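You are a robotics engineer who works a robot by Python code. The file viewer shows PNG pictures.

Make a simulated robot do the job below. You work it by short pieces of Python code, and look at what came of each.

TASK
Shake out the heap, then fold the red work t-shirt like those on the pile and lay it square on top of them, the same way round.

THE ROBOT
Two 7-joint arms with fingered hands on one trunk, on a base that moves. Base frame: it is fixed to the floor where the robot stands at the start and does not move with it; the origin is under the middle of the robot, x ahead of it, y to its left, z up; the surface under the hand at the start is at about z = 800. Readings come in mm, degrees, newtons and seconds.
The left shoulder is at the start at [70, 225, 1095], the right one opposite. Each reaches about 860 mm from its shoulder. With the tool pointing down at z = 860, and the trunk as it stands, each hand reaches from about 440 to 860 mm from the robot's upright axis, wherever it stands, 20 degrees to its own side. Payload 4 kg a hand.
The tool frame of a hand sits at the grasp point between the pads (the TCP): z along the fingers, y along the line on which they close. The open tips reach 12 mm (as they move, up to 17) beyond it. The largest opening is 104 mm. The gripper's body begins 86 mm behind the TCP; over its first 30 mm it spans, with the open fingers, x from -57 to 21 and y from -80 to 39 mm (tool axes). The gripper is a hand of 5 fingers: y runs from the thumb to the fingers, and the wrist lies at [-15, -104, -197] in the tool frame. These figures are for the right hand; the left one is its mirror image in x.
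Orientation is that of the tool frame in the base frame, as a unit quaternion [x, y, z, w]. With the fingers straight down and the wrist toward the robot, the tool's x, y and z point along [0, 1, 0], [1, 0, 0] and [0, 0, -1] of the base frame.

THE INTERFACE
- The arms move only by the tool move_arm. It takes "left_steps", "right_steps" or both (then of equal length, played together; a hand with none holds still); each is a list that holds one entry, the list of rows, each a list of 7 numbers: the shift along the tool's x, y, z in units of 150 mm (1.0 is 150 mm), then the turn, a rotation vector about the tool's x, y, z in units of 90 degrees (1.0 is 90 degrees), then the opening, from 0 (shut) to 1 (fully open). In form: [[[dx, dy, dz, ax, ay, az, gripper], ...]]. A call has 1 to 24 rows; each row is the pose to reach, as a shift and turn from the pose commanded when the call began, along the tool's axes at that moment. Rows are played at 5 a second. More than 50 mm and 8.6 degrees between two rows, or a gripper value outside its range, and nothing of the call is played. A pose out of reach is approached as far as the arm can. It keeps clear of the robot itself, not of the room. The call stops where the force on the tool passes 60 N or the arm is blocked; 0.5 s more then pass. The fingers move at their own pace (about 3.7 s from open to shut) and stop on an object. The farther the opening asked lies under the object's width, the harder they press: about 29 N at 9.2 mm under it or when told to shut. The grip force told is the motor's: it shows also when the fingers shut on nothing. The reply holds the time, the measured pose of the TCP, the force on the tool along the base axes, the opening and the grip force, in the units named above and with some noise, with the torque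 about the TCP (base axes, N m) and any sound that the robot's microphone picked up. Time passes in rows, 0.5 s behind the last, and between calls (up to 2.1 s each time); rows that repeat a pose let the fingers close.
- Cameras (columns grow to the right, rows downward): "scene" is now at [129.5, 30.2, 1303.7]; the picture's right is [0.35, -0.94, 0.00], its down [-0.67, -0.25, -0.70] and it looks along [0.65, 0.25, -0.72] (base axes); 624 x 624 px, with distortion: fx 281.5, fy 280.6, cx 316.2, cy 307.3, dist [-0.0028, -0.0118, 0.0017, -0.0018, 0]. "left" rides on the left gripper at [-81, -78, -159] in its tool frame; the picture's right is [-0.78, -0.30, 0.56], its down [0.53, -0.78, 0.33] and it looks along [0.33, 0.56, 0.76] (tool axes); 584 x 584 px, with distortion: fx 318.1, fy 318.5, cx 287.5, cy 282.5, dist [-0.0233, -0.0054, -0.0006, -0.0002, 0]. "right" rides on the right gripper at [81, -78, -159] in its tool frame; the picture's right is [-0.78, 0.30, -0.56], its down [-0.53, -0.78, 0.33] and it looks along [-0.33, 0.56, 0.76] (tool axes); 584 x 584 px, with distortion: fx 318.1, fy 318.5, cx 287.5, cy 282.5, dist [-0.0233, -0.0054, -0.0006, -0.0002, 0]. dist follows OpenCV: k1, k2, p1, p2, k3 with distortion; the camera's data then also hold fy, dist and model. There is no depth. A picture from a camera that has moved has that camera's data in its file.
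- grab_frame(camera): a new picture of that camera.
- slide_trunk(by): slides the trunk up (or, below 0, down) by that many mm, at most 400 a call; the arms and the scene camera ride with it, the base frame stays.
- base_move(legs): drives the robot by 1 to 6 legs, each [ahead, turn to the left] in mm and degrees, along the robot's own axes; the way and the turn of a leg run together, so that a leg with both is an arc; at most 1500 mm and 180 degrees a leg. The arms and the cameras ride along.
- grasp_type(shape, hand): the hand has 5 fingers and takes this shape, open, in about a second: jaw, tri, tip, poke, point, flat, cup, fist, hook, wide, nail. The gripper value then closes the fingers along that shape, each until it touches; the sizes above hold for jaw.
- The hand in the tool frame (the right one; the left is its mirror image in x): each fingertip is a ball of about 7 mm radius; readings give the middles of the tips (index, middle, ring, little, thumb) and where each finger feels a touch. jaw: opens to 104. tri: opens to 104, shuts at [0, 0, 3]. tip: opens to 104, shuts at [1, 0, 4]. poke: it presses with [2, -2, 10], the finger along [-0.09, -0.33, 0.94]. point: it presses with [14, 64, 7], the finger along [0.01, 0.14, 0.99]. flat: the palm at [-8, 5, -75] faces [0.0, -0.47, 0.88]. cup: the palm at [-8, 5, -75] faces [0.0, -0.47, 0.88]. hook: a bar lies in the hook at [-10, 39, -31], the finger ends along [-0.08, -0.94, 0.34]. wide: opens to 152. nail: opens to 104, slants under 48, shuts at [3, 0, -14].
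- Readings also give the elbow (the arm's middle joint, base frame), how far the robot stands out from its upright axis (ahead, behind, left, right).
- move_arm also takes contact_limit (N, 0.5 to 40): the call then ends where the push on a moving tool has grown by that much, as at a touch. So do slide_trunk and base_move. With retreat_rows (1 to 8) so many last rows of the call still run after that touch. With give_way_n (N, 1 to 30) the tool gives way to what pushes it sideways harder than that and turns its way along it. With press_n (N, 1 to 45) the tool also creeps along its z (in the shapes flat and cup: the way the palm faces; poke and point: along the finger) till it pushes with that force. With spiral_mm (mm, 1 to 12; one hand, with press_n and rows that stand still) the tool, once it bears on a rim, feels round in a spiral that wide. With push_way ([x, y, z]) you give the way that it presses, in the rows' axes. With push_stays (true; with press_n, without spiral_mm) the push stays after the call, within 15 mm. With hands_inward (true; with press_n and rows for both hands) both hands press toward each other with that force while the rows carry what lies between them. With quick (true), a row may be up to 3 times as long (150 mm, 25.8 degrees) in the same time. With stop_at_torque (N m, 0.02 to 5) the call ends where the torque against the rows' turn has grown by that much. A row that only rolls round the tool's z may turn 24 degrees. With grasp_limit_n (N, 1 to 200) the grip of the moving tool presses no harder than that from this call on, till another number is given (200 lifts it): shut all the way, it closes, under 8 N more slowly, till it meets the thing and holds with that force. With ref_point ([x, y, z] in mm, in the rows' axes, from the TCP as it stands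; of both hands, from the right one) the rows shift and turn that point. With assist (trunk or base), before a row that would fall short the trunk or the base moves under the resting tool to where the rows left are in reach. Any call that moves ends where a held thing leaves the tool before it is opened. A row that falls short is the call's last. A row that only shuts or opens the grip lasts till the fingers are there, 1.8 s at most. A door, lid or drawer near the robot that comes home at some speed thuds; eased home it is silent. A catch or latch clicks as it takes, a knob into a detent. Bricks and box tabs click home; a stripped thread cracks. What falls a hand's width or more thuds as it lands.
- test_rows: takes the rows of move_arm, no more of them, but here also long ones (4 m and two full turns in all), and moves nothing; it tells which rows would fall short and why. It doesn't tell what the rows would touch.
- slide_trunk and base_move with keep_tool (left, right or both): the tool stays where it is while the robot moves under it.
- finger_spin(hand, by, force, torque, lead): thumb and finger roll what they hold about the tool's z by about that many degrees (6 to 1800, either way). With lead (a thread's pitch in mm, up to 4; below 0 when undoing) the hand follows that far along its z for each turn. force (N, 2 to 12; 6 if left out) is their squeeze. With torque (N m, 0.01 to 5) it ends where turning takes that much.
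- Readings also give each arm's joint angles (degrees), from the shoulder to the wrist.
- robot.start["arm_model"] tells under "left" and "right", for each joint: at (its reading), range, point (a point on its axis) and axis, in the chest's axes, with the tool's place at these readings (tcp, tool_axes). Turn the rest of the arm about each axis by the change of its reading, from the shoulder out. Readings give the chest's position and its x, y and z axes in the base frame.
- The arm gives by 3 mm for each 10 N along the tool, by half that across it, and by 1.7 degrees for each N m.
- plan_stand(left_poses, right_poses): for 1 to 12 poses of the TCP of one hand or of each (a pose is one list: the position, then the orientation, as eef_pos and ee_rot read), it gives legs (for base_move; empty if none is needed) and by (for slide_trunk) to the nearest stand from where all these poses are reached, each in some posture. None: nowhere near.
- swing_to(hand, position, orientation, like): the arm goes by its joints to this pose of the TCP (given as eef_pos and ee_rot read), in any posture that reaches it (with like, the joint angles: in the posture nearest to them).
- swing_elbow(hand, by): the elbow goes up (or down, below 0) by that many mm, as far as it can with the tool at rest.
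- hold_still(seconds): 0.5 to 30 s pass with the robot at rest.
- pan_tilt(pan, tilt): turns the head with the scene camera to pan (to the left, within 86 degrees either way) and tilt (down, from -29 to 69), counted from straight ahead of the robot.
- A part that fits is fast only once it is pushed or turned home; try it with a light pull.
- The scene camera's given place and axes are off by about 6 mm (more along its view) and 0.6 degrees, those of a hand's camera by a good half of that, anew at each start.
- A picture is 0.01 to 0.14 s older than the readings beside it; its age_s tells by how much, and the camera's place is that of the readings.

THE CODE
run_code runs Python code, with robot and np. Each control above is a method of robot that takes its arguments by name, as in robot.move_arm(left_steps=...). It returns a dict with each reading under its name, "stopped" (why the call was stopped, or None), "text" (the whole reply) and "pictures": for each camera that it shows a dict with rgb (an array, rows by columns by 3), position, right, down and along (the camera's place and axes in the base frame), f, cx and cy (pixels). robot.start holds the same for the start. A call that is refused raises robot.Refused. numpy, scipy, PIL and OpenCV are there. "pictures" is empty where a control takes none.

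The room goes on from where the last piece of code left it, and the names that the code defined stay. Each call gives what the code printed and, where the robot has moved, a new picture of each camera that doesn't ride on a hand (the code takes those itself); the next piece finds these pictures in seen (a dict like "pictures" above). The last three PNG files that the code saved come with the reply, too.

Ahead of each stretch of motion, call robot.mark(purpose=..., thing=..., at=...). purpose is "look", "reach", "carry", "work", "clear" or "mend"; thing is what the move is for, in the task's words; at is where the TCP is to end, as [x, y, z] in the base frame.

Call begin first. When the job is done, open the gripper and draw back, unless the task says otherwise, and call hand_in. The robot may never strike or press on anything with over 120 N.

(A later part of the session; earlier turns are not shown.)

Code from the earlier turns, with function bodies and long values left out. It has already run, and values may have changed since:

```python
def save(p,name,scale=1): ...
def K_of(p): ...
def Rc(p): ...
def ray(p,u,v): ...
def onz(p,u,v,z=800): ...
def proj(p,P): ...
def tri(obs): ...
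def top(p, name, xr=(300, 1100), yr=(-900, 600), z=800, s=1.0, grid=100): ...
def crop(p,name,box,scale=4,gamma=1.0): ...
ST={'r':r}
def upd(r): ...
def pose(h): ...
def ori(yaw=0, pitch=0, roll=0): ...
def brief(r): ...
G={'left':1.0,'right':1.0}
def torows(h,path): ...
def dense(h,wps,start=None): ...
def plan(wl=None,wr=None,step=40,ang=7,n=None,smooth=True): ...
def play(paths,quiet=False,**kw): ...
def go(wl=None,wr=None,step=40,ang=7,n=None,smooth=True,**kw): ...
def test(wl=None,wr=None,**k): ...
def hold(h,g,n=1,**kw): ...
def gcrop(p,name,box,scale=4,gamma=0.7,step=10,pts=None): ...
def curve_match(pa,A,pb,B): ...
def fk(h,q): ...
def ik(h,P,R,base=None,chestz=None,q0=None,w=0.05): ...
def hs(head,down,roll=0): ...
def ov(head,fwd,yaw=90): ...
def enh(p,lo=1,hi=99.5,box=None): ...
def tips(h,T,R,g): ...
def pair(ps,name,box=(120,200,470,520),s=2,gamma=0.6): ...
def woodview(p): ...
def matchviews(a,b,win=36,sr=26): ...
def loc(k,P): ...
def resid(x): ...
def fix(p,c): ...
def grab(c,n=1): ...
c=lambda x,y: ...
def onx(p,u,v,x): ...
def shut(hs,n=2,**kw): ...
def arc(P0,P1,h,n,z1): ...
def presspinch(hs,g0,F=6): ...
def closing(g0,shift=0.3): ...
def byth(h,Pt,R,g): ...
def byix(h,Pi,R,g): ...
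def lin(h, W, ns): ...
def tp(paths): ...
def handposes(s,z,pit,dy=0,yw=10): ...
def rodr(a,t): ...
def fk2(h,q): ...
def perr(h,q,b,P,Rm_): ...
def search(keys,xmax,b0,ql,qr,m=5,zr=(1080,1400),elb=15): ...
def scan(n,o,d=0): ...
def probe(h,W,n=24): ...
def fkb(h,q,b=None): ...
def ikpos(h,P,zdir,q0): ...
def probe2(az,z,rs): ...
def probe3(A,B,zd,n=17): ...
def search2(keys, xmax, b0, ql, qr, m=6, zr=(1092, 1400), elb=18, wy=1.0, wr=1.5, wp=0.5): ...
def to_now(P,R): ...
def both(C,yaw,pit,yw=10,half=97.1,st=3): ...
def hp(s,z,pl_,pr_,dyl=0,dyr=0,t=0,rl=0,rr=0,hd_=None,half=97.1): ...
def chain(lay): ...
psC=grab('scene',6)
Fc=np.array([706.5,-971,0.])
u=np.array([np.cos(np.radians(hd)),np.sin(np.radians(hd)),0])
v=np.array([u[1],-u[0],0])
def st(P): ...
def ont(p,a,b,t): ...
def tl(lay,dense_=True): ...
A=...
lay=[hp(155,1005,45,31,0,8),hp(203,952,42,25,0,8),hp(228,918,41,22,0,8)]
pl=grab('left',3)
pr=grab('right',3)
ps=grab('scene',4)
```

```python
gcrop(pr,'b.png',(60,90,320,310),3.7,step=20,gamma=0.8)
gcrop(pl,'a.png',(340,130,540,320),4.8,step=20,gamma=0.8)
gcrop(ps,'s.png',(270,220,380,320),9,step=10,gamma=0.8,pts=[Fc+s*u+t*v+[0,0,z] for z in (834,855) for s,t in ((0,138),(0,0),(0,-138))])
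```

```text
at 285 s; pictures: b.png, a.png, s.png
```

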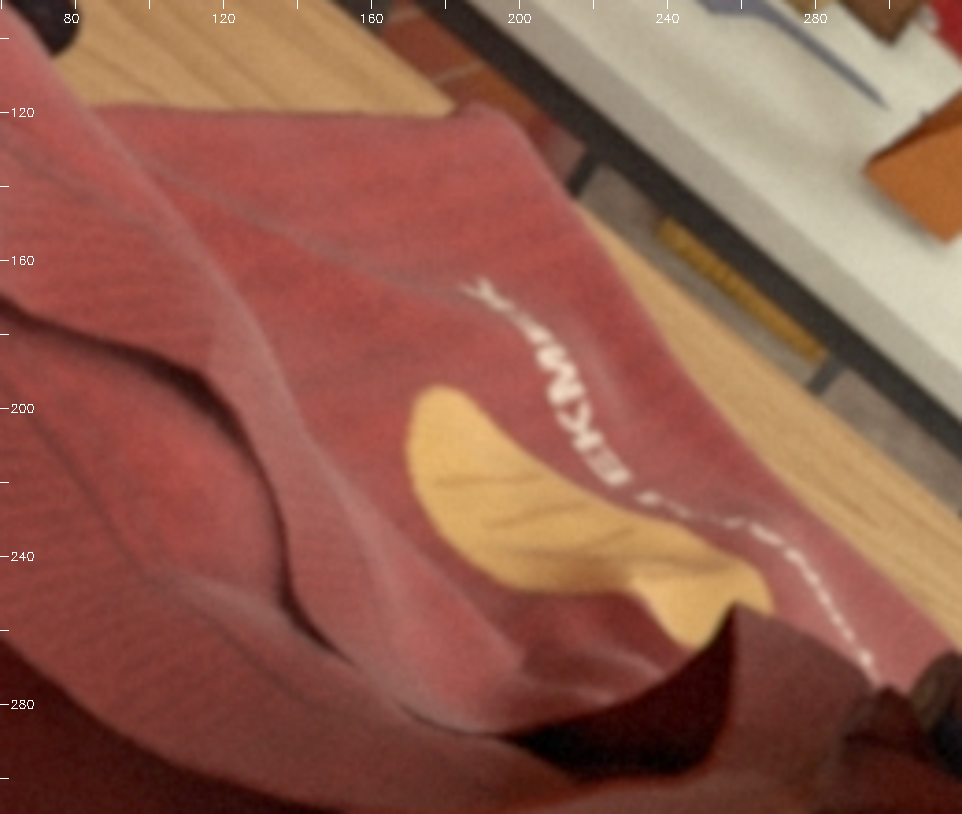

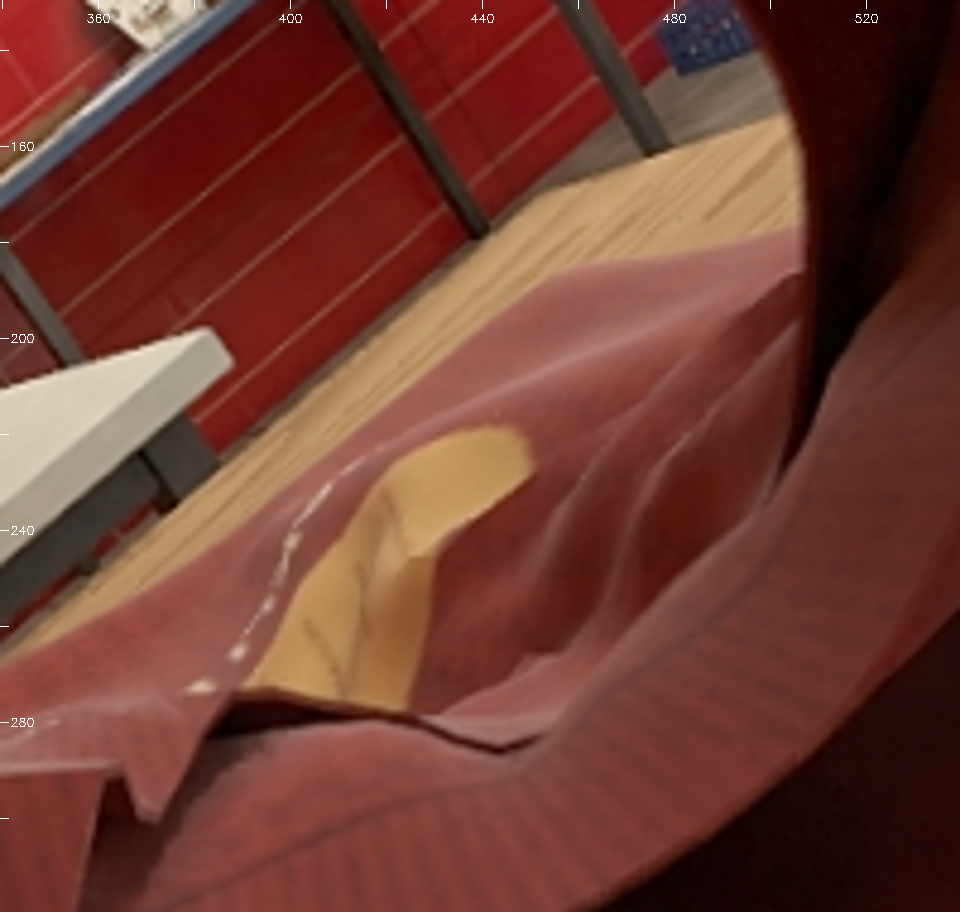

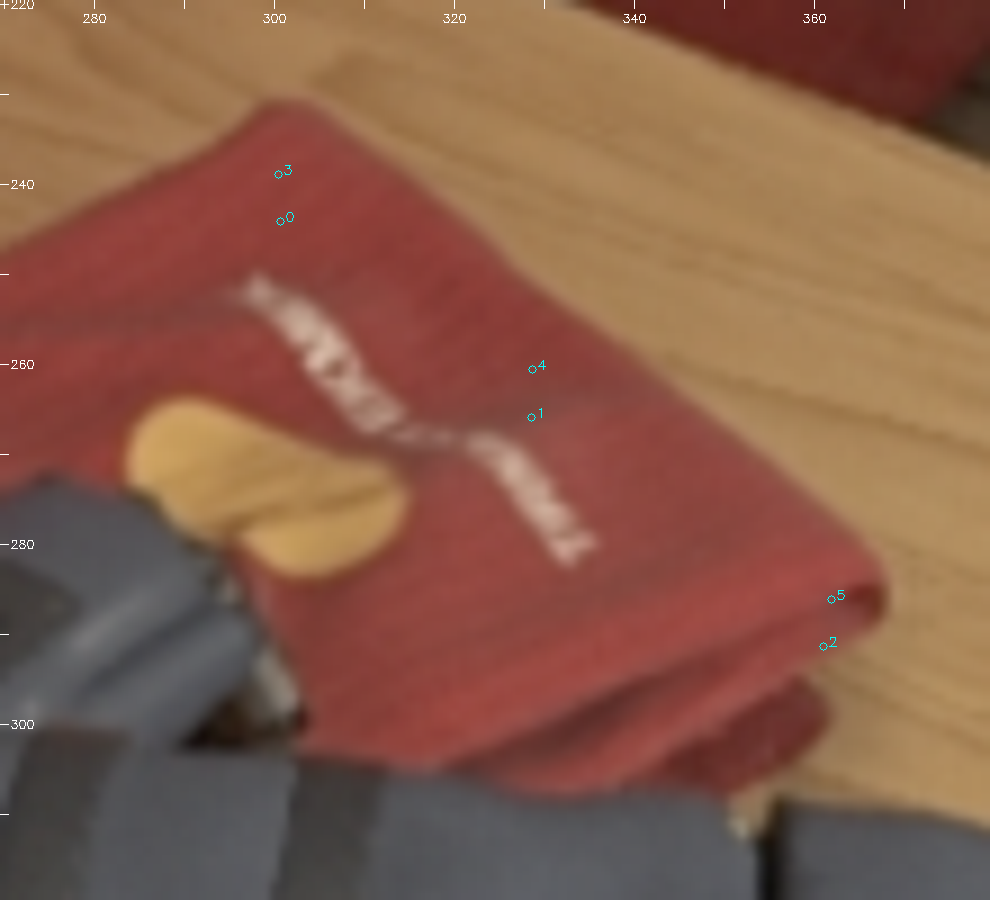

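```python
for n,a in dict(farcorner=[(pr,192,118),(ps,301.5,230.5)],K=[(pr,186,167),(ps,297,251)],T=[(pr,297,272),(ps,334,281)],E=[(pr,227,217),(ps,311.5,266),(pl,381,273)],nearc=[(pl,457,185),(ps,364,280)]).items():
    X,e=tri(a); print(n,st(X),e)
for z in (846,855,865): print(z,st(onz(ps,368,286,z)),st(onz(ps,334,254,z)),st(onz(ps,340,305,z)))
print('pile text T',st(onz(psC,328,295,834)),'pile logo',st([740,-835,834]), 'pile text ends', st([640,-870,834]),st([808,-915,834]))
```

```text
farcorner [ -3. 134. 889.] [array([0.1, 0.7]), array([-0.1, -0.2])]
K [ 53.  85. 865.] [array([-0.1, -0.7]), array([0.1, 0.2])]
T [ 57. -85. 870.] [array([ 0.1, -0.5]), array([0. , 0.2])]
E [ 53.  16. 854.] [array([-1.3, -0.1]), array([ 0.1, -0.3]), array([ 0.9, -0.7])]
nearc [ -16. -129.  863.] [array([0.8, 0.2]), array([-0. , -0.4])]
846 [ -20. -143.  846.] [-40.  20. 846.] [  87. -144.  846.]
855 [ -13. -148.  855.] [-33.  12. 855.] [  92. -149.  855.]
865 [  -5. -154.  865.] [-24.   4. 865.] [  98. -155.  865.]
pile text T [ 80. -89. 834.] pile logo [140.   1. 834.] pile text ends [ 83. -88. 834.] [ 78.  86. 834.]
at 285 s; pictures: none, as the robot has not moved
```

```python
lay=[hp(252,896,40,21,0,8),hp(270,870,40,21,0,8)]
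if tl(lay): go([a for a,b in lay],[b for a,b in lay],step=11,ang=4)
pl=grab('left',3); pr=grab('right',3); ps=grab('scene',4)
pair([pl,pr],'h.png',(0,0,584,584),1)
gcrop(ps,'s.png',(180,200,400,400),4.2,step=10,pts=[Fc+s*u+t*v+[0,0,z] for z in (834,855) for s,t in ((0,138),(0,0),(0,-138))])
```

```text
4 ['every row is in reach']
t 287.3 stopped: None
left [864.4, -727.8, 870.8] z [-0.25 -0.6  -0.76] y [-0.31 -0.7   0.65] F [1.4, -2.5, -0.4] open 3.5 gf 28.8 elbow [783.0, -314.0, 1066.0] q [56.2, 39.1, -70.3, 43.8, -17.8, 54.9, 73.7]
right [672.8, -688.3, 870.9] z [ 0.03 -0.35 -0.93] y [ 0.08 -0.93  0.36] F [-0.3, -2.7, 3.8] open 0.0 gf 29.0 elbow [373.0, -673.0, 1043.0] q [58.1, -14.1, -89.8, 70.5, 4.4, -111.4, 107.7]
base [270.8, -331.0, -52.9] chest [270.4, -327.9, 1209.5] out [720.0, 270.0, 490.0, 310.0]
  > left joints allow a turn about the tool's z of: [20.0, -210.0]
  > right joints allow a turn about the tool's z of: [0.0, -190.0]
at 288 s; pictures: scene, h.png, s.png
```

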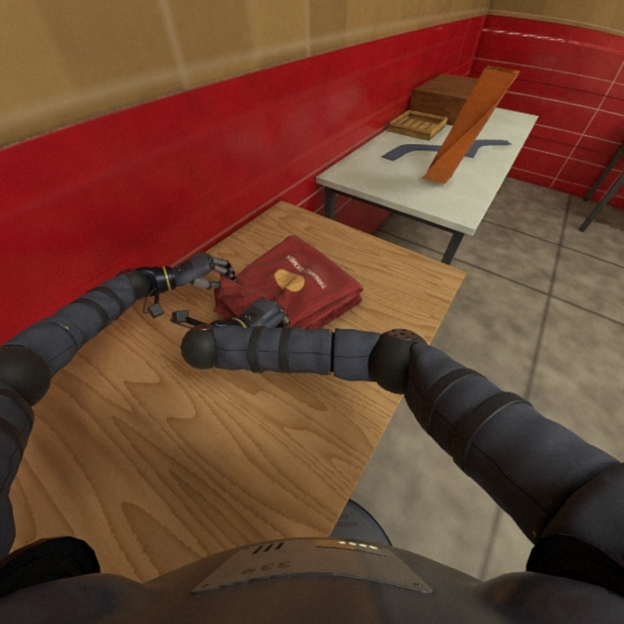

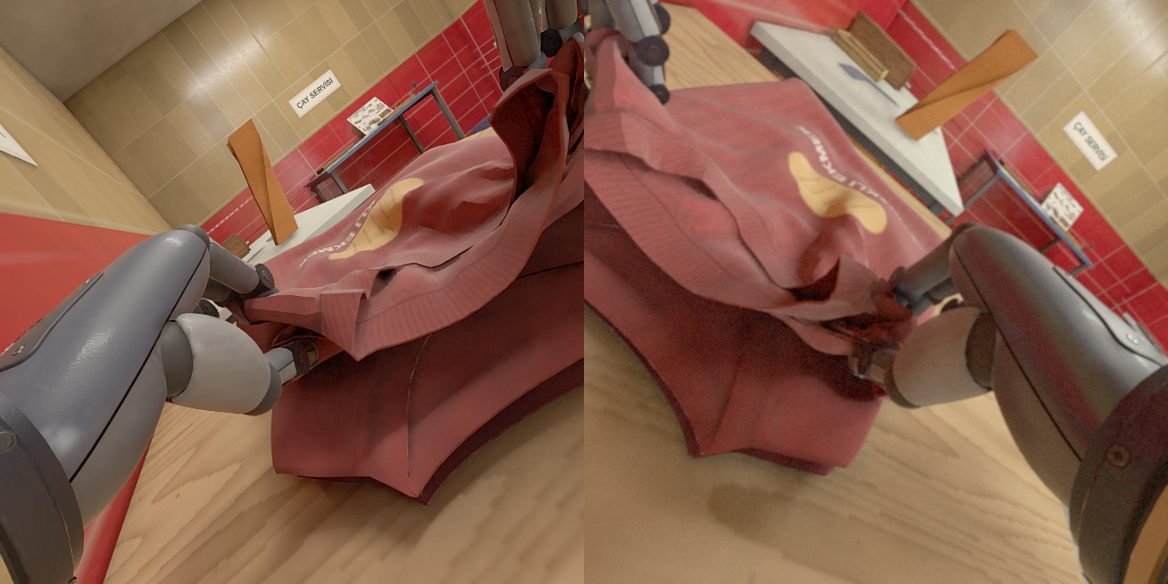

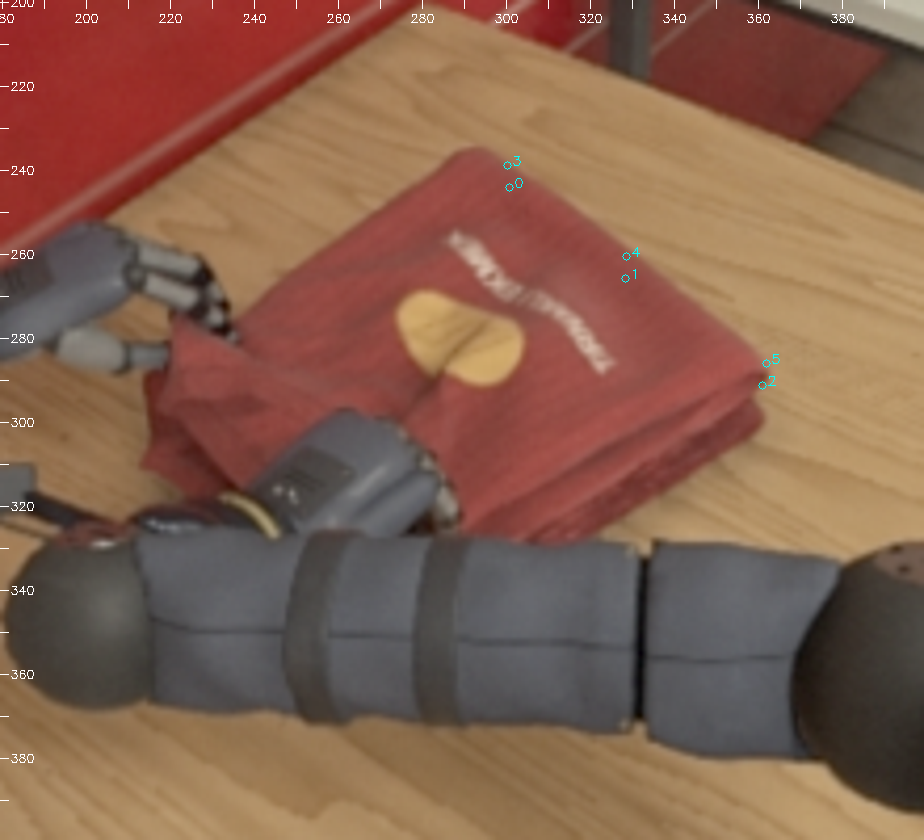

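```python
gcrop(pr,'b.png',(0,40,340,480),2.3,step=20,gamma=0.8)
gcrop(pl,'a.png',(230,100,584,520),2.4,step=20,gamma=0.8)
for n,a in dict(farcorner=[(pr,212,78),(ps,292,234.5)],K=[(pr,215,127),(ps,287,255),(pl,303,261)],T=[(ps,323,287),(pr,310,225)],
   myneckL=[(pl,358,360),(ps,218,294)],pileneckL=[(pl,417,497),(ps,213.5,310.5)],pileneckR=[(pr,116,456),(psC,242.5,347.5)],pileshL=[(pl,277,472),(psC,214,289)],pileshR=[(pr,260,466),(psC,267,353)]).items():
    X,e=tri(a); print(n,st(X),e)
for z in (846,855,865): print(z,st(onz(ps,362,289,z)),st(onz(ps,330,259,z)),st(onz(ps,320,317,z)))
```

```text
farcorner [ 29. 143. 884.] [array([0.4, 1.8]), array([-0.4, -0.5])]
K [ 93.  81. 871.] [array([ 2.2, -0.5]), array([0.1, 1. ]), array([-2.2,  1.1])]
T [ 80. -64. 857.] [array([-0.7, -2.6]), array([-0. ,  6.7])]
myneckL [323.  67. 873.] [array([-10.3,  -3.2]), array([0.3, 1.7])]
pileneckL [348.  77. 821.] [array([-1.9, -1.1]), array([-0. ,  0.3])]
pileneckR [347. -71. 814.] [array([ 1.5, -2.8]), array([-0.3,  0.4])]
pileshL [312. 136. 835.] [array([0.3, 0.1]), array([-0. , -0.1])]
pileshR [ 312. -134.  832.] [array([ 0.4, -1.4]), array([-0.1,  0.3])]
846 [   1. -141.  846.] [-15.  11. 846.] [ 153. -140.  846.]
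855 [   8. -146.  855.] [ -8.   3. 855.] [ 158. -146.  855.]
865 [  15. -152.  865.] [  0.  -6. 865.] [ 163. -151.  865.]
at 288 s; pictures: b.png, a.png
```

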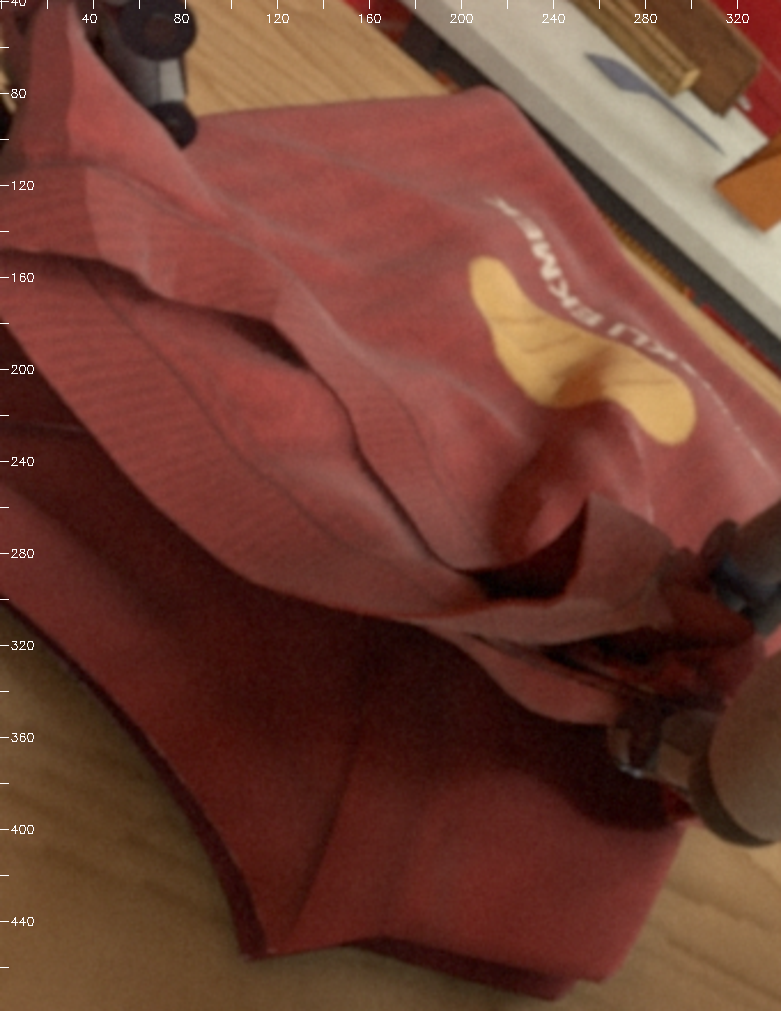

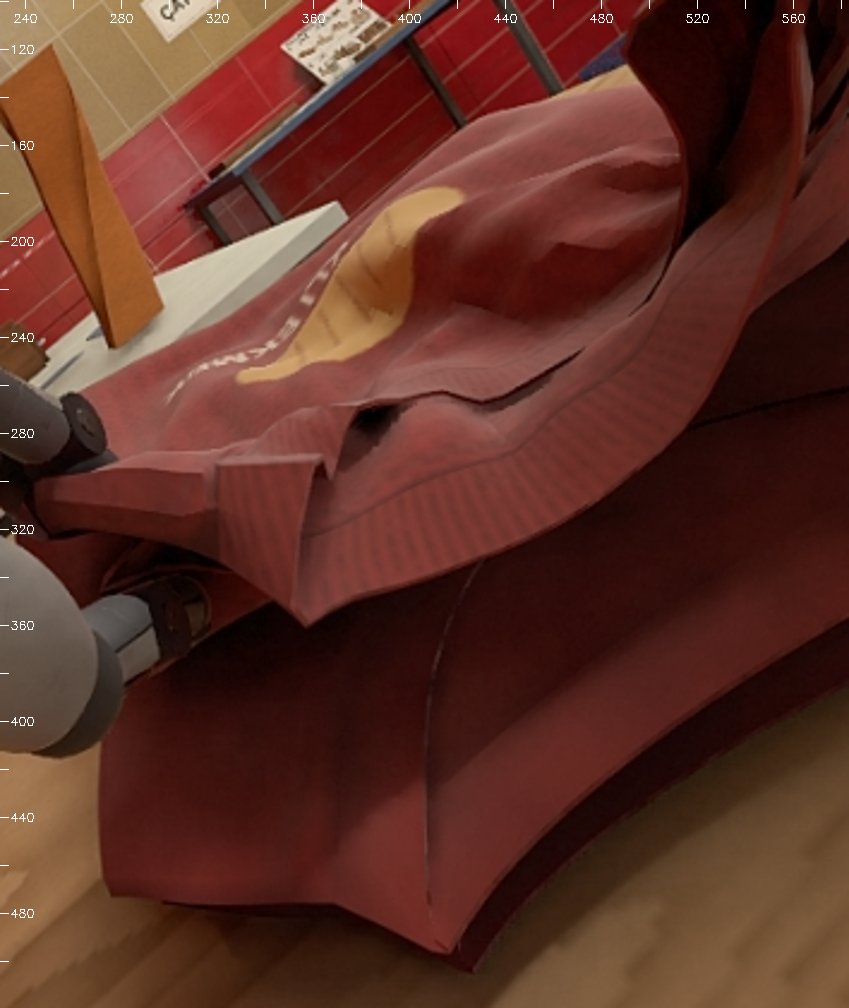

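```python
def g_(w,g): return (w[0],w[1],g)
K=[(hp(272,866,40,21,0,8),hp(272,866,40,21,0,8),0.12),(hp(284,868,38,21,0,10),hp(281,866,40,20,0,10),0.36),(hp(304,879,36,21,0,8),hp(292,868,40,19,0,14),0.72)]
P={'left':lin('left',[g_(a[0],g) for a,b,g in K],[3,5,7]),'right':lin('right',[g_(b[1],g) for a,b,g in K],[3,5,7])}
robot.mark(purpose='clear',thing='folded red work t-shirt (let go on the pile)',at=[float(a) for a in P['right'][-1][0].round()])
if tp(P): play(P)
pl=grab('left',3); pr=grab('right',3); ps=grab('scene',4)
pair([pl,pr],'h.png',(0,0,584,584),1)
gcrop(ps,'s.png',(180,200,400,400),4.2,step=10)
```

```text
15 rows; every row is in reach
left fingertips at the last pose, as now bent (base frame): [[861.0, -703.0, 882.0], [879.0, -707.0, 881.0], [897.0, -708.0, 881.0], [912.0, -709.0, 892.0], [868.0, -688.0, 873.0]]
right fingertips at the last pose, as now bent (base frame): [[686.0, -676.0, 866.0], [670.0, -678.0, 865.0], [653.0, -673.0, 867.0], [638.0, -674.0, 879.0], [677.0, -659.0, 861.0]]
t 291.0 stopped: None
left [872.8, -695.3, 879.2] z [-0.23 -0.54 -0.81] y [-0.32 -0.74  0.59] F [1.1, -0.9, 0.1] open 73.4 gf 0.1 elbow [796.0, -280.0, 1084.0] q [57.5, 46.0, -73.2, 52.2, -20.6, 52.4, 78.7]
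right [679.1, -667.6, 867.7] z [ 0.06 -0.32 -0.95] y [ 0.17 -0.93  0.32] F [-1.0, -1.6, 0.0] open 74.2 gf 0.1 elbow [372.0, -675.0, 1043.0] q [58.1, -13.7, -90.8, 73.6, 5.8, -108.8, 106.2]
base [270.8, -331.0, -52.9] chest [270.6, -328.0, 1210.1] out [720.0, 270.0, 520.0, 310.0]
  > left joints allow a turn about the tool's z of: [30.0, -220.0]
  > right joints allow a turn about the tool's z of: [10.0, -190.0]
at 291 s; pictures: scene, h.png, s.png
```

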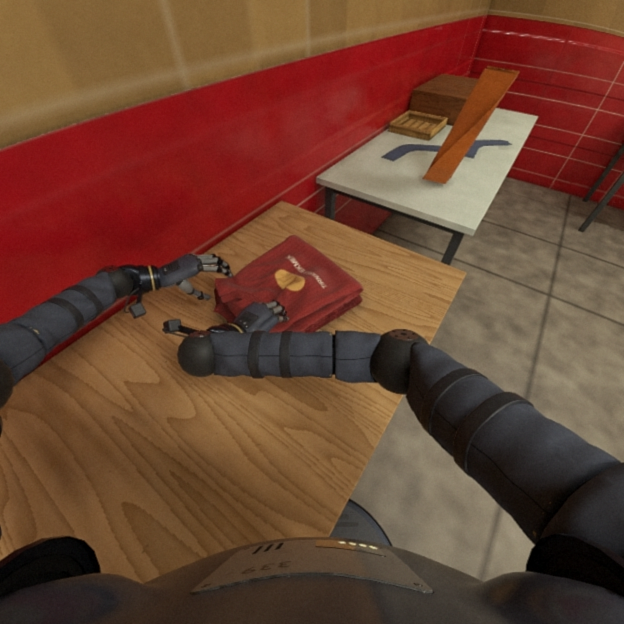

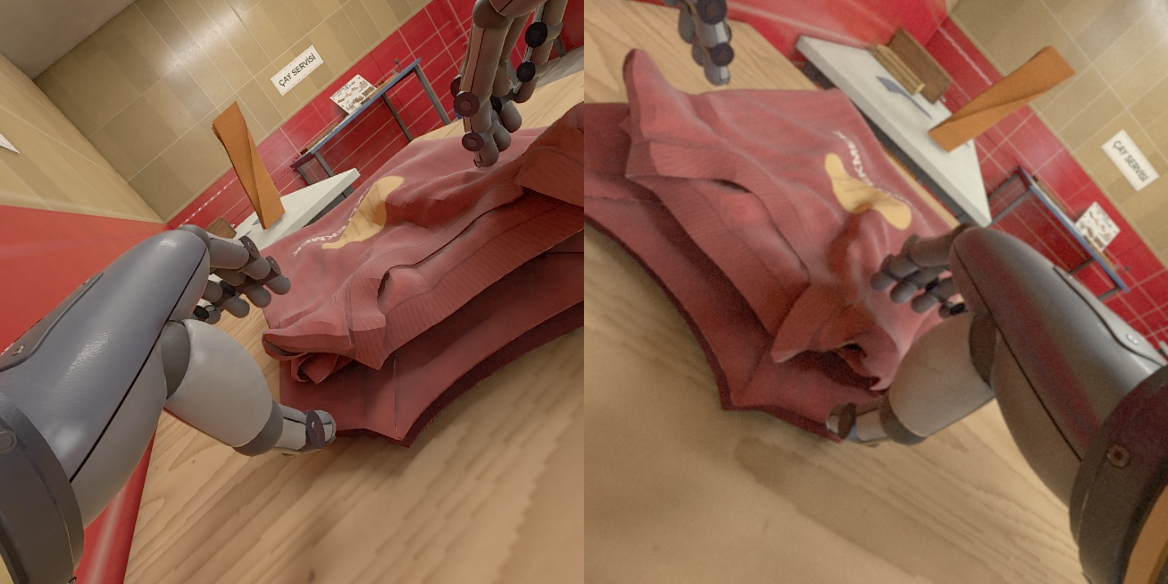

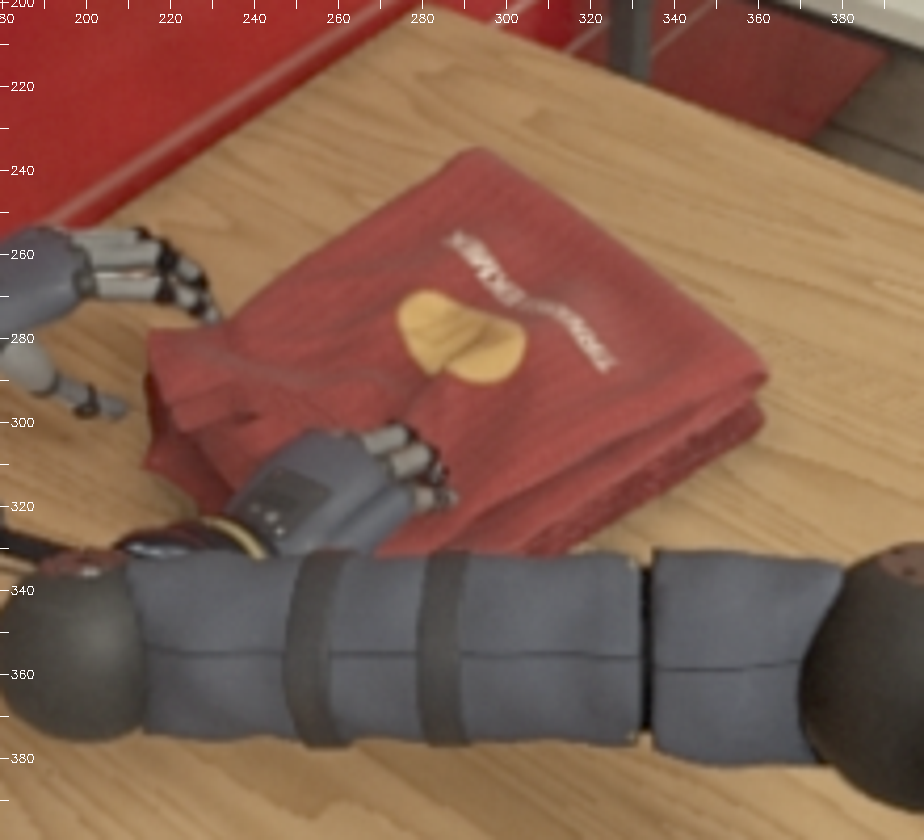

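```python
pl=grab('left',5); pr=grab('right',5)
gcrop(pr,'b.png',(0,30,380,460),2.4,step=20,gamma=0.75)
gcrop(pl,'a.png',(230,90,584,470),2.7,step=20,gamma=0.75)
for n,a in dict(shL=[(pr,49,49),(ps,214.5,278),(pl,265,338)],neckL=[(pl,379,368),(pr,44,172),(ps,218,295)],neckR=[(pr,190,361)]).items():
    if len(a)>1: X,e=tri(a); print(n,st(X),e)
```

```text
shL [306. 108. 894.] [array([-0.9, -1.8]), array([0.4, 0.6]), array([-1.7, -0.2])]
neckL [325.  69. 854.] [array([-14.2,  -5.5]), array([ -3.3, -14. ]), array([1.4, 5.4])]
at 291 s; pictures: b.png, a.png
```

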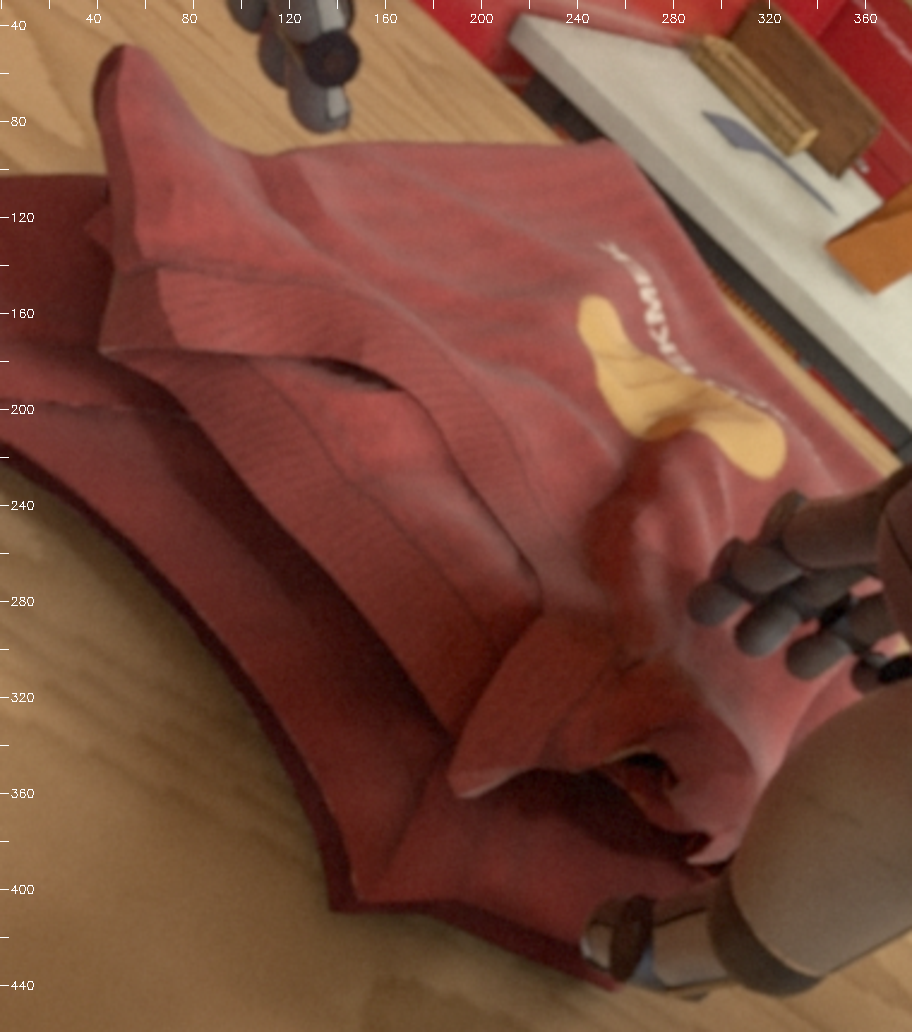

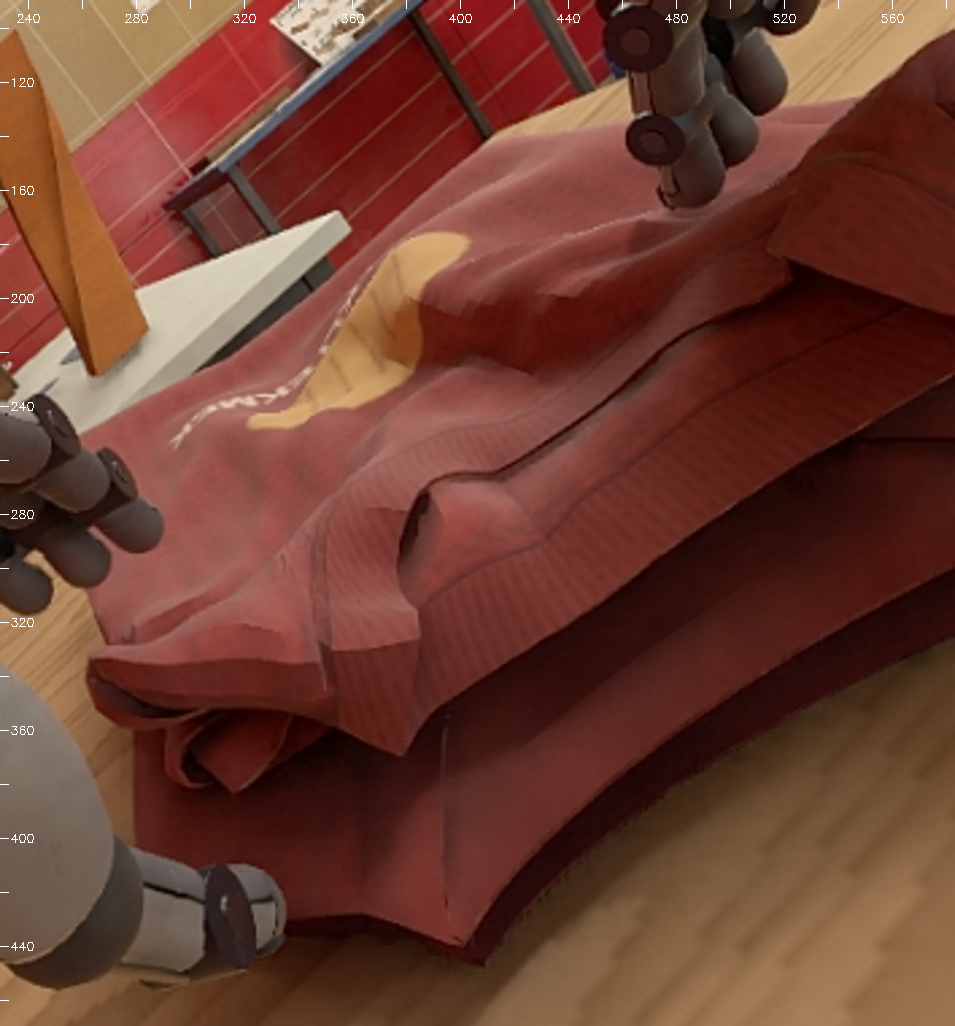

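```python
def palm(h,s,t,z,yaw,pit=25,g=1.0):
    R=ori(yaw,pit); sx=-1 if h=='left' else 1
    return (Fc+s*u+t*v+[0,0,z]-R.apply([-8*sx,5,-75]),R,g)
qL_=np.array(ST['r']['left_joint angles']); qR_=np.array(ST['r']['right_joint angles'])
for cz in (1210,1130):
    for h,a in (('left',(315,85,852,-100)),('left',(135,70,852,-85)),('right',(315,-125,852,-60)),('right',(150,-115,852,-65)),('left',(315,85,975,-100)),('right',(315,-125,975,-60))):
        p,R,g=palm(h,*a); print(cz,h,a,ik(h,p,R,chestz=cz,q0=qL_ if h=='left' else qR_))
```

```text
1210 left (315, 85, 852, -100) {'q': array([ 53.,  44., -81.,  60., -24.,  26.,  85.]), 'ep': np.float64(0.0), 'er': np.float64(0.0), 'elbow': array([ 786., -286., 1062.]), 'wrist': array([ 895., -537.,  916.])}
1210 left (135, 70, 852, -85) {'q': array([ 63.,  14., -93.,  35., -17.,   8.,  95.]), 'ep': np.float64(0.0), 'er': np.float64(0.0), 'elbow': array([ 716., -443., 1060.]), 'wrist': array([ 800., -705.,  916.])}
1210 right (315, -125, 852, -60) {'q': array([  53.,   -8., -105.,   75.,   -4.,  -91.,  109.]), 'ep': np.float64(0.0), 'er': np.float64(0.0), 'elbow': array([ 341., -687., 1013.]), 'wrist': array([ 577., -509.,  917.])}
1210 right (150, -115, 852, -65) {'q': array([  58.,    7., -100.,   74.,   -3.,  -78.,  107.]), 'ep': np.float64(0.0), 'er': np.float64(0.0), 'elbow': array([ 286., -756., 1033.]), 'wrist': array([ 559., -665.,  917.])}
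1210 left (315, 85, 975, -100) {'q': array([ 74.,  54., -96.,  78., -30.,  21., 106.]), 'ep': np.float64(0.1), 'er': np.float64(0.0), 'elbow': array([ 817., -257., 1150.]), 'wrist': array([ 895., -537., 1039.])}
1210 right (315, -125, 975, -60) {'q': array([  63.,   -6.,  -97.,   92.,    3., -104.,  100.]), 'ep': np.float64(0.0), 'er': np.float64(0.0), 'elbow': array([ 352., -722., 1062.]), 'wrist': array([ 577., -509., 1040.])}
1130 left (315, 85, 852, -100) {'q': array([ 66.,  51., -91.,  73., -28.,  22.,  98.]), 'ep': np.float64(0.0), 'er': np.float64(0.0), 'elbow': array([ 810., -265., 1040.]), 'wrist': array([ 895., -537.,  916.])}
1130 left (135, 70, 852, -85) {'q': array([  78.,   21., -113.,   54.,    0.,   -1.,   98.]), 'ep': np.float64(0.1), 'er': np.float64(0.0), 'elbow': array([ 760., -432., 1060.]), 'wrist': array([ 800., -705.,  916.])}
1130 right (315, -125, 852, -60) {'q': array([  60.,   -6., -100.,   87.,    0., -100.,  103.]), 'ep': np.float64(0.0), 'er': np.float64(0.0), 'elbow': array([ 347., -712.,  964.]), 'wrist': array([ 577., -509.,  917.])}
1130 right (150, -115, 852, -65) {'q': array([ 64.,  10., -95.,  85.,   2., -86., 100.]), 'ep': np.float64(0.0), 'er': np.float64(0.0), 'elbow': array([ 279., -781.,  984.]), 'wrist': array([ 559., -665.,  917.])}
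1130 left (315, 85, 975, -100) {'q': array([  87.,   57., -101.,   84.,  -40.,   23.,  122.]), 'ep': np.float64(0.1), 'er': np.float64(0.0), 'elbow': array([ 822., -245., 1115.]), 'wrist': array([ 895., -537., 1039.])}
1130 right (315, -125, 975, -60) {'q': array([  70.,   -6.,  -89.,   97.,    8., -110.,   95.]), 'ep': np.float64(0.0), 'er': np.float64(0.0), 'elbow': array([ 362., -732., 1017.]), 'wrist': array([ 577., -509., 1040.])}
at 291 s; pictures: none, as the robot has not moved
```

```python
pL,RL=pose('left'); pR,RR=pose('right')
wl=[(pL+[0,0,28]+6*u,ori(-110,31),0.72),palm('left',318,92,1002,-100,25,0.72)]
wr=[(pR+[0,0,30],ori(-75,20),0.72),palm('right',315,-118,1002,-60,25,0.72)]
robot.mark(purpose='reach',thing='folded red work t-shirt (pat it flat)',at=[float(a) for a in wr[-1][0].round()])
t=test(wl,wr,step=16,ang=5)
if t['text'].startswith('every'):
    go(wl,wr,step=16,ang=5,quiet=True)
    upd(robot.grasp_type(shape='flat',hand='left')); r=upd(robot.grasp_type(shape='flat',hand='right')); G['left']=G['right']=1.0; brief(r)
    print(r['left_fingertips'],r['right_fingertips'])
pl=grab('left',3); pr=grab('right',3); ps=grab('scene',4)
pair([pl,pr],'h.png',(0,0,584,584),1)
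gcrop(ps,'s.png',(140,200,400,400),3.8,step=10)
```

```text
6 rows; every row is in reach
left fingertips at the last pose, as now bent (base frame): [[843.0, -748.0, 947.0], [860.0, -751.0, 947.0], [877.0, -753.0, 951.0], [892.0, -749.0, 962.0], [865.0, -668.0, 910.0]]
right fingertips at the last pose, as now bent (base frame): [[711.0, -690.0, 946.0], [697.0, -699.0, 947.0], [682.0, -706.0, 950.0], [666.0, -707.0, 961.0], [666.0, -623.0, 909.0]]
t 295.1 stopped: None
left [856.7, -707.9, 931.8] z [-0.08 -0.41 -0.91] y [-0.16 -0.89  0.42] F [0.4, -1.4, -0.8] open 0.0 gf 0.1 elbow [818.0, -250.0, 1156.0] q [75.1, 55.2, -92.8, 78.4, -38.0, 24.3, 114.1]
right [685.8, -657.3, 931.2] z [ 0.21 -0.36 -0.91] y [ 0.45 -0.78  0.42] F [1.1, -0.6, 0.5] open 96.0 gf 0.0 elbow [355.0, -722.0, 1074.0] q [65.6, -6.3, -93.8, 92.1, 4.7, -104.2, 97.7]
base [270.8, -331.0, -52.9] chest [270.6, -328.0, 1209.6] out [740.0, 270.0, 550.0, 310.0]
[[-12.7, 95.4, -25.3], [10.0, 106.7, -19.6], [33.1, 96.9, -22.1], [55.9, 76.0, -35.9], [-38.9, 57.4, -46.3]] [[11.3, 91.8, -19.6], [-10.6, 104.1, -17.0], [-31.5, 92.1, -18.2], [-53.7, 71.4, -30.4], [48.3, 52.6, -46.8]]
at 295 s; pictures: scene, h.png, s.png
```

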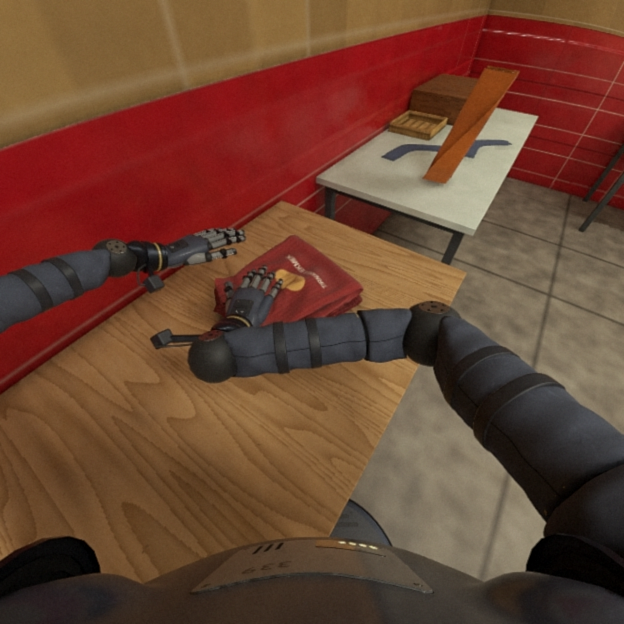

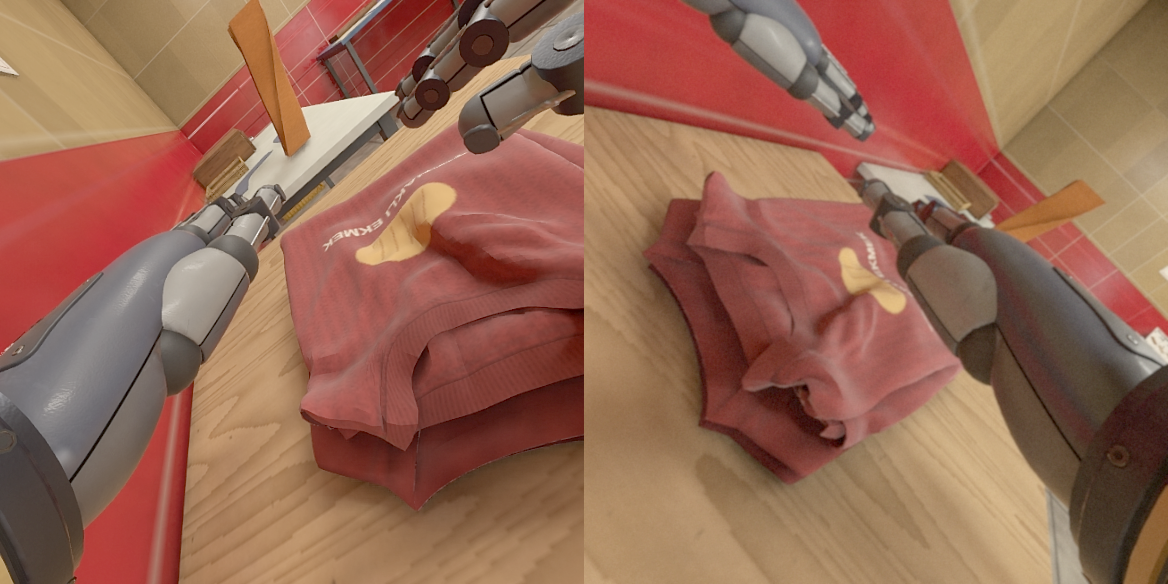

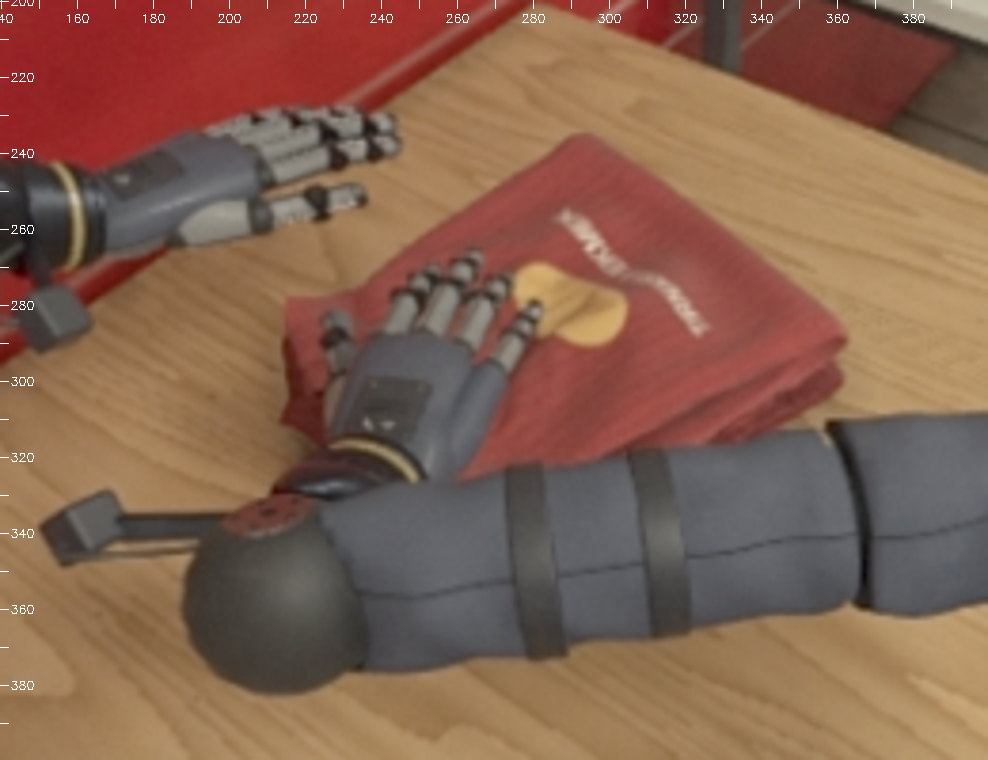

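```python
pl=grab('left',5); pr=grab('right',5)
gcrop(pr,'b.png',(50,150,390,500),2.8,step=20,gamma=0.75)
gcrop(pl,'a.png',(260,110,584,530),2.4,step=20,gamma=0.75)
for n,a in dict(shL=[(pr,130,171),(ps,214.5,278),(pl,301,409)],neckL=[(pl,405,449),(pr,104,241)],pneckL=[(pl,416,509),(pr,61,256)],logoL=[(pl,356,256),(pr,257,250)],K=[(pl,326,245),(pr,274,233),(ps,287,255)]).items():
    X,e=tri(a); print(n,st(X),e)
for z in (845,860,875,890): print(z,'neckR',st(onz(pr,158,387,z)),'shR',st(onz(pr,238,415,z)),'hemR',st(onz(pr,255,447,z)))
```

```text
shL [305. 107. 895.] [array([-0.3, -1.5]), array([0.4, 0.3]), array([0.1, 0.4])]
neckL [326.  64. 851.] [array([-0.1, -0.8]), array([-0.6, -0. ])]
pneckL [344.  79. 814.] [array([-0.1, -1.9]), array([-1.4, -0.1])]
logoL [147.  52. 867.] [array([1.7, 3.6]), array([ 2.8, -1.5])]
K [ 91.  83. 870.] [array([-0.7,  0.9]), array([ 1.1, -0.8]), array([0.2, 0.7])]
845 neckR [332. -66. 845.] shR [ 283. -108.  845.] hemR [ 283. -133.  845.]
860 neckR [341. -71. 860.] shR [ 296. -109.  860.] hemR [ 296. -133.  860.]
875 neckR [351. -76. 875.] shR [ 309. -111.  875.] hemR [ 310. -133.  875.]
890 neckR [361. -80. 890.] shR [ 323. -112.  890.] hemR [ 323. -132.  890.]
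at 295 s; pictures: b.png, a.png
```

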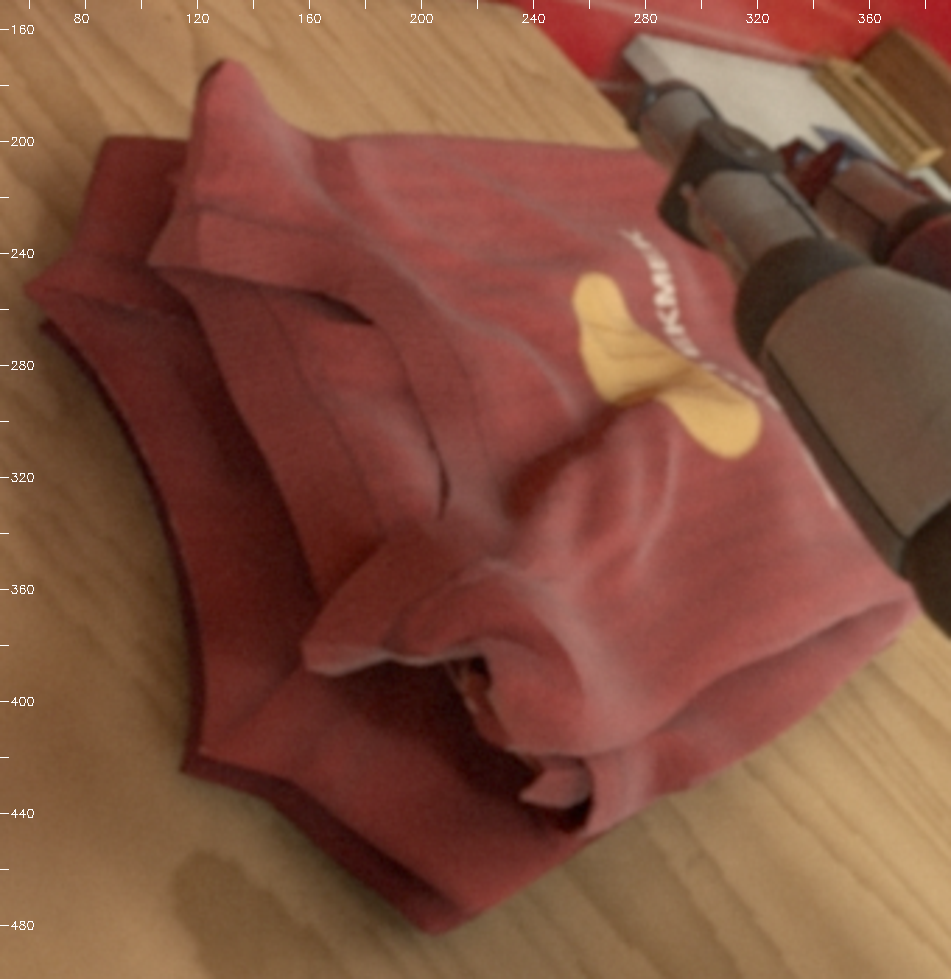

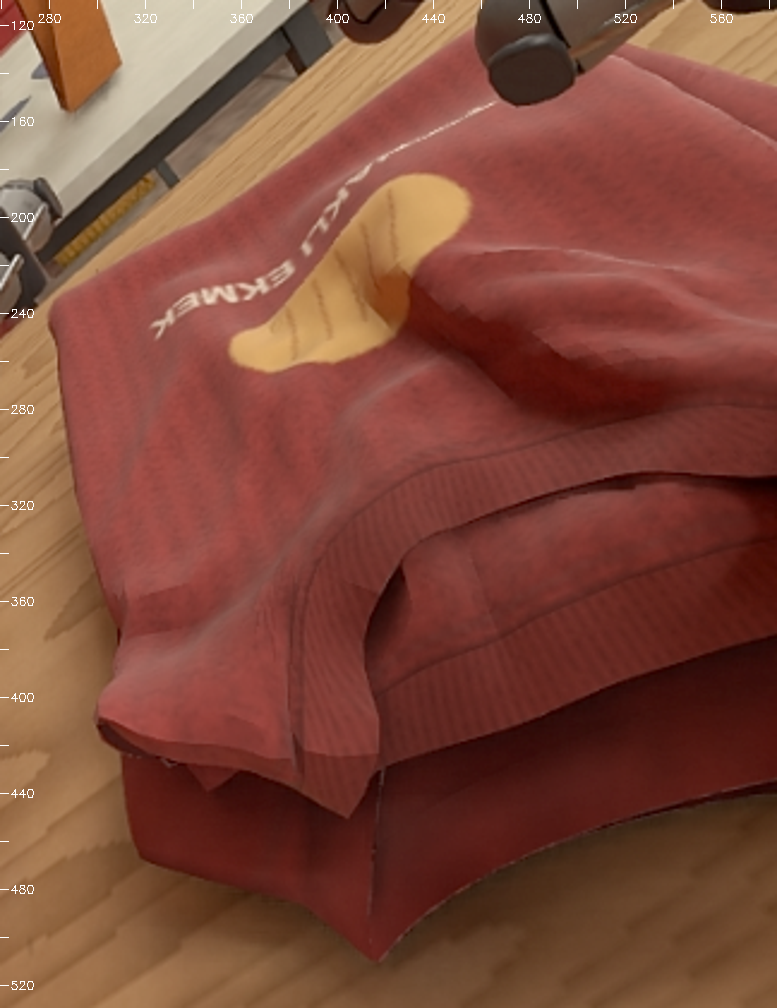

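```python
wl=[palm('left',296,88,925,-100,29),palm('left',303,93,878,-100,30)]
wr=[palm('right',294,-108,925,-60,29),palm('right',301,-113,878,-60,30)]
wl2=[palm('left',314,101,846,-100,30)]; wr2=[palm('right',312,-121,846,-60,30)]
robot.mark(purpose='work',thing='folded red work t-shirt (pat it flat)',at=[float(a) for a in wr2[-1][0].round()])
t=test(wl+wl2,wr+wr2,step=20,ang=5)
if t['text'].startswith('every'):
    go(wl,wr,step=22,ang=5,quiet=True)
    go(wl2,wr2,step=5,ang=5,contact_limit=7)
for h in ('left','right'):
    p,R=pose(h); print(h,st(p+R.apply([8 if h=='left' else -8,5,-75])))
pl=grab('left',3); pr=grab('right',3); ps=grab('scene',4)
pair([pl,pr],'h.png',(0,0,584,584),1)
gcrop(ps,'s.png',(140,200,400,400),3.8,step=10)
```

```text
9 rows; every row is in reach
left fingertips at the last pose, as now bent (base frame): [[840.0, -788.0, 848.0], [860.0, -803.0, 848.0], [884.0, -797.0, 847.0], [910.0, -777.0, 848.0], [820.0, -739.0, 847.0]]
right fingertips at the last pose, as now bent (base frame): [[729.0, -719.0, 842.0], [715.0, -740.0, 846.0], [692.0, -741.0, 841.0], [661.0, -731.0, 842.0], [738.0, -660.0, 846.0]]
t 299.1 stopped: stopped in row 8 (left hand): the force on the tool changed by as much as was asked; the commanded pose now lies on the row's line, as far along as the tool got
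left [861.6, -722.5, 789.3] z [-0.09 -0.49 -0.87] y [-0.15 -0.86  0.49] F [0.5, -1.6, 2.6] open 0.0 gf 0.1 elbow [773.0, -294.0, 1041.0] q [49.0, 39.9, -69.4, 52.9, -26.9, 32.1, 81.7]
right [684.6, -666.6, 784.6] z [ 0.25 -0.44 -0.86] y [ 0.43 -0.75  0.51] F [0.1, -1.5, 4.4] open 96.0 gf 0.0 elbow [311.0, -656.0, 967.0] q [42.0, -7.0, -92.4, 72.2, -24.6, -87.6, 99.3]
base [270.8, -331.0, -52.9] chest [269.6, -327.5, 1209.2] out [760.0, 270.0, 500.0, 310.0]
  > left joints allow a turn about the tool's z of: [30.0, -200.0]
  > right joints allow a turn about the tool's z of: [10.0, -110.0]
  > stopped in row 8 (left hand): the force on the tool changed by as much as was asked; the commanded pose now lies on the row's line, as far along as the tool got
left [311.  99. 857.]
right [ 310. -121.  852.]
at 300 s; pictures: scene, h.png, s.png
```

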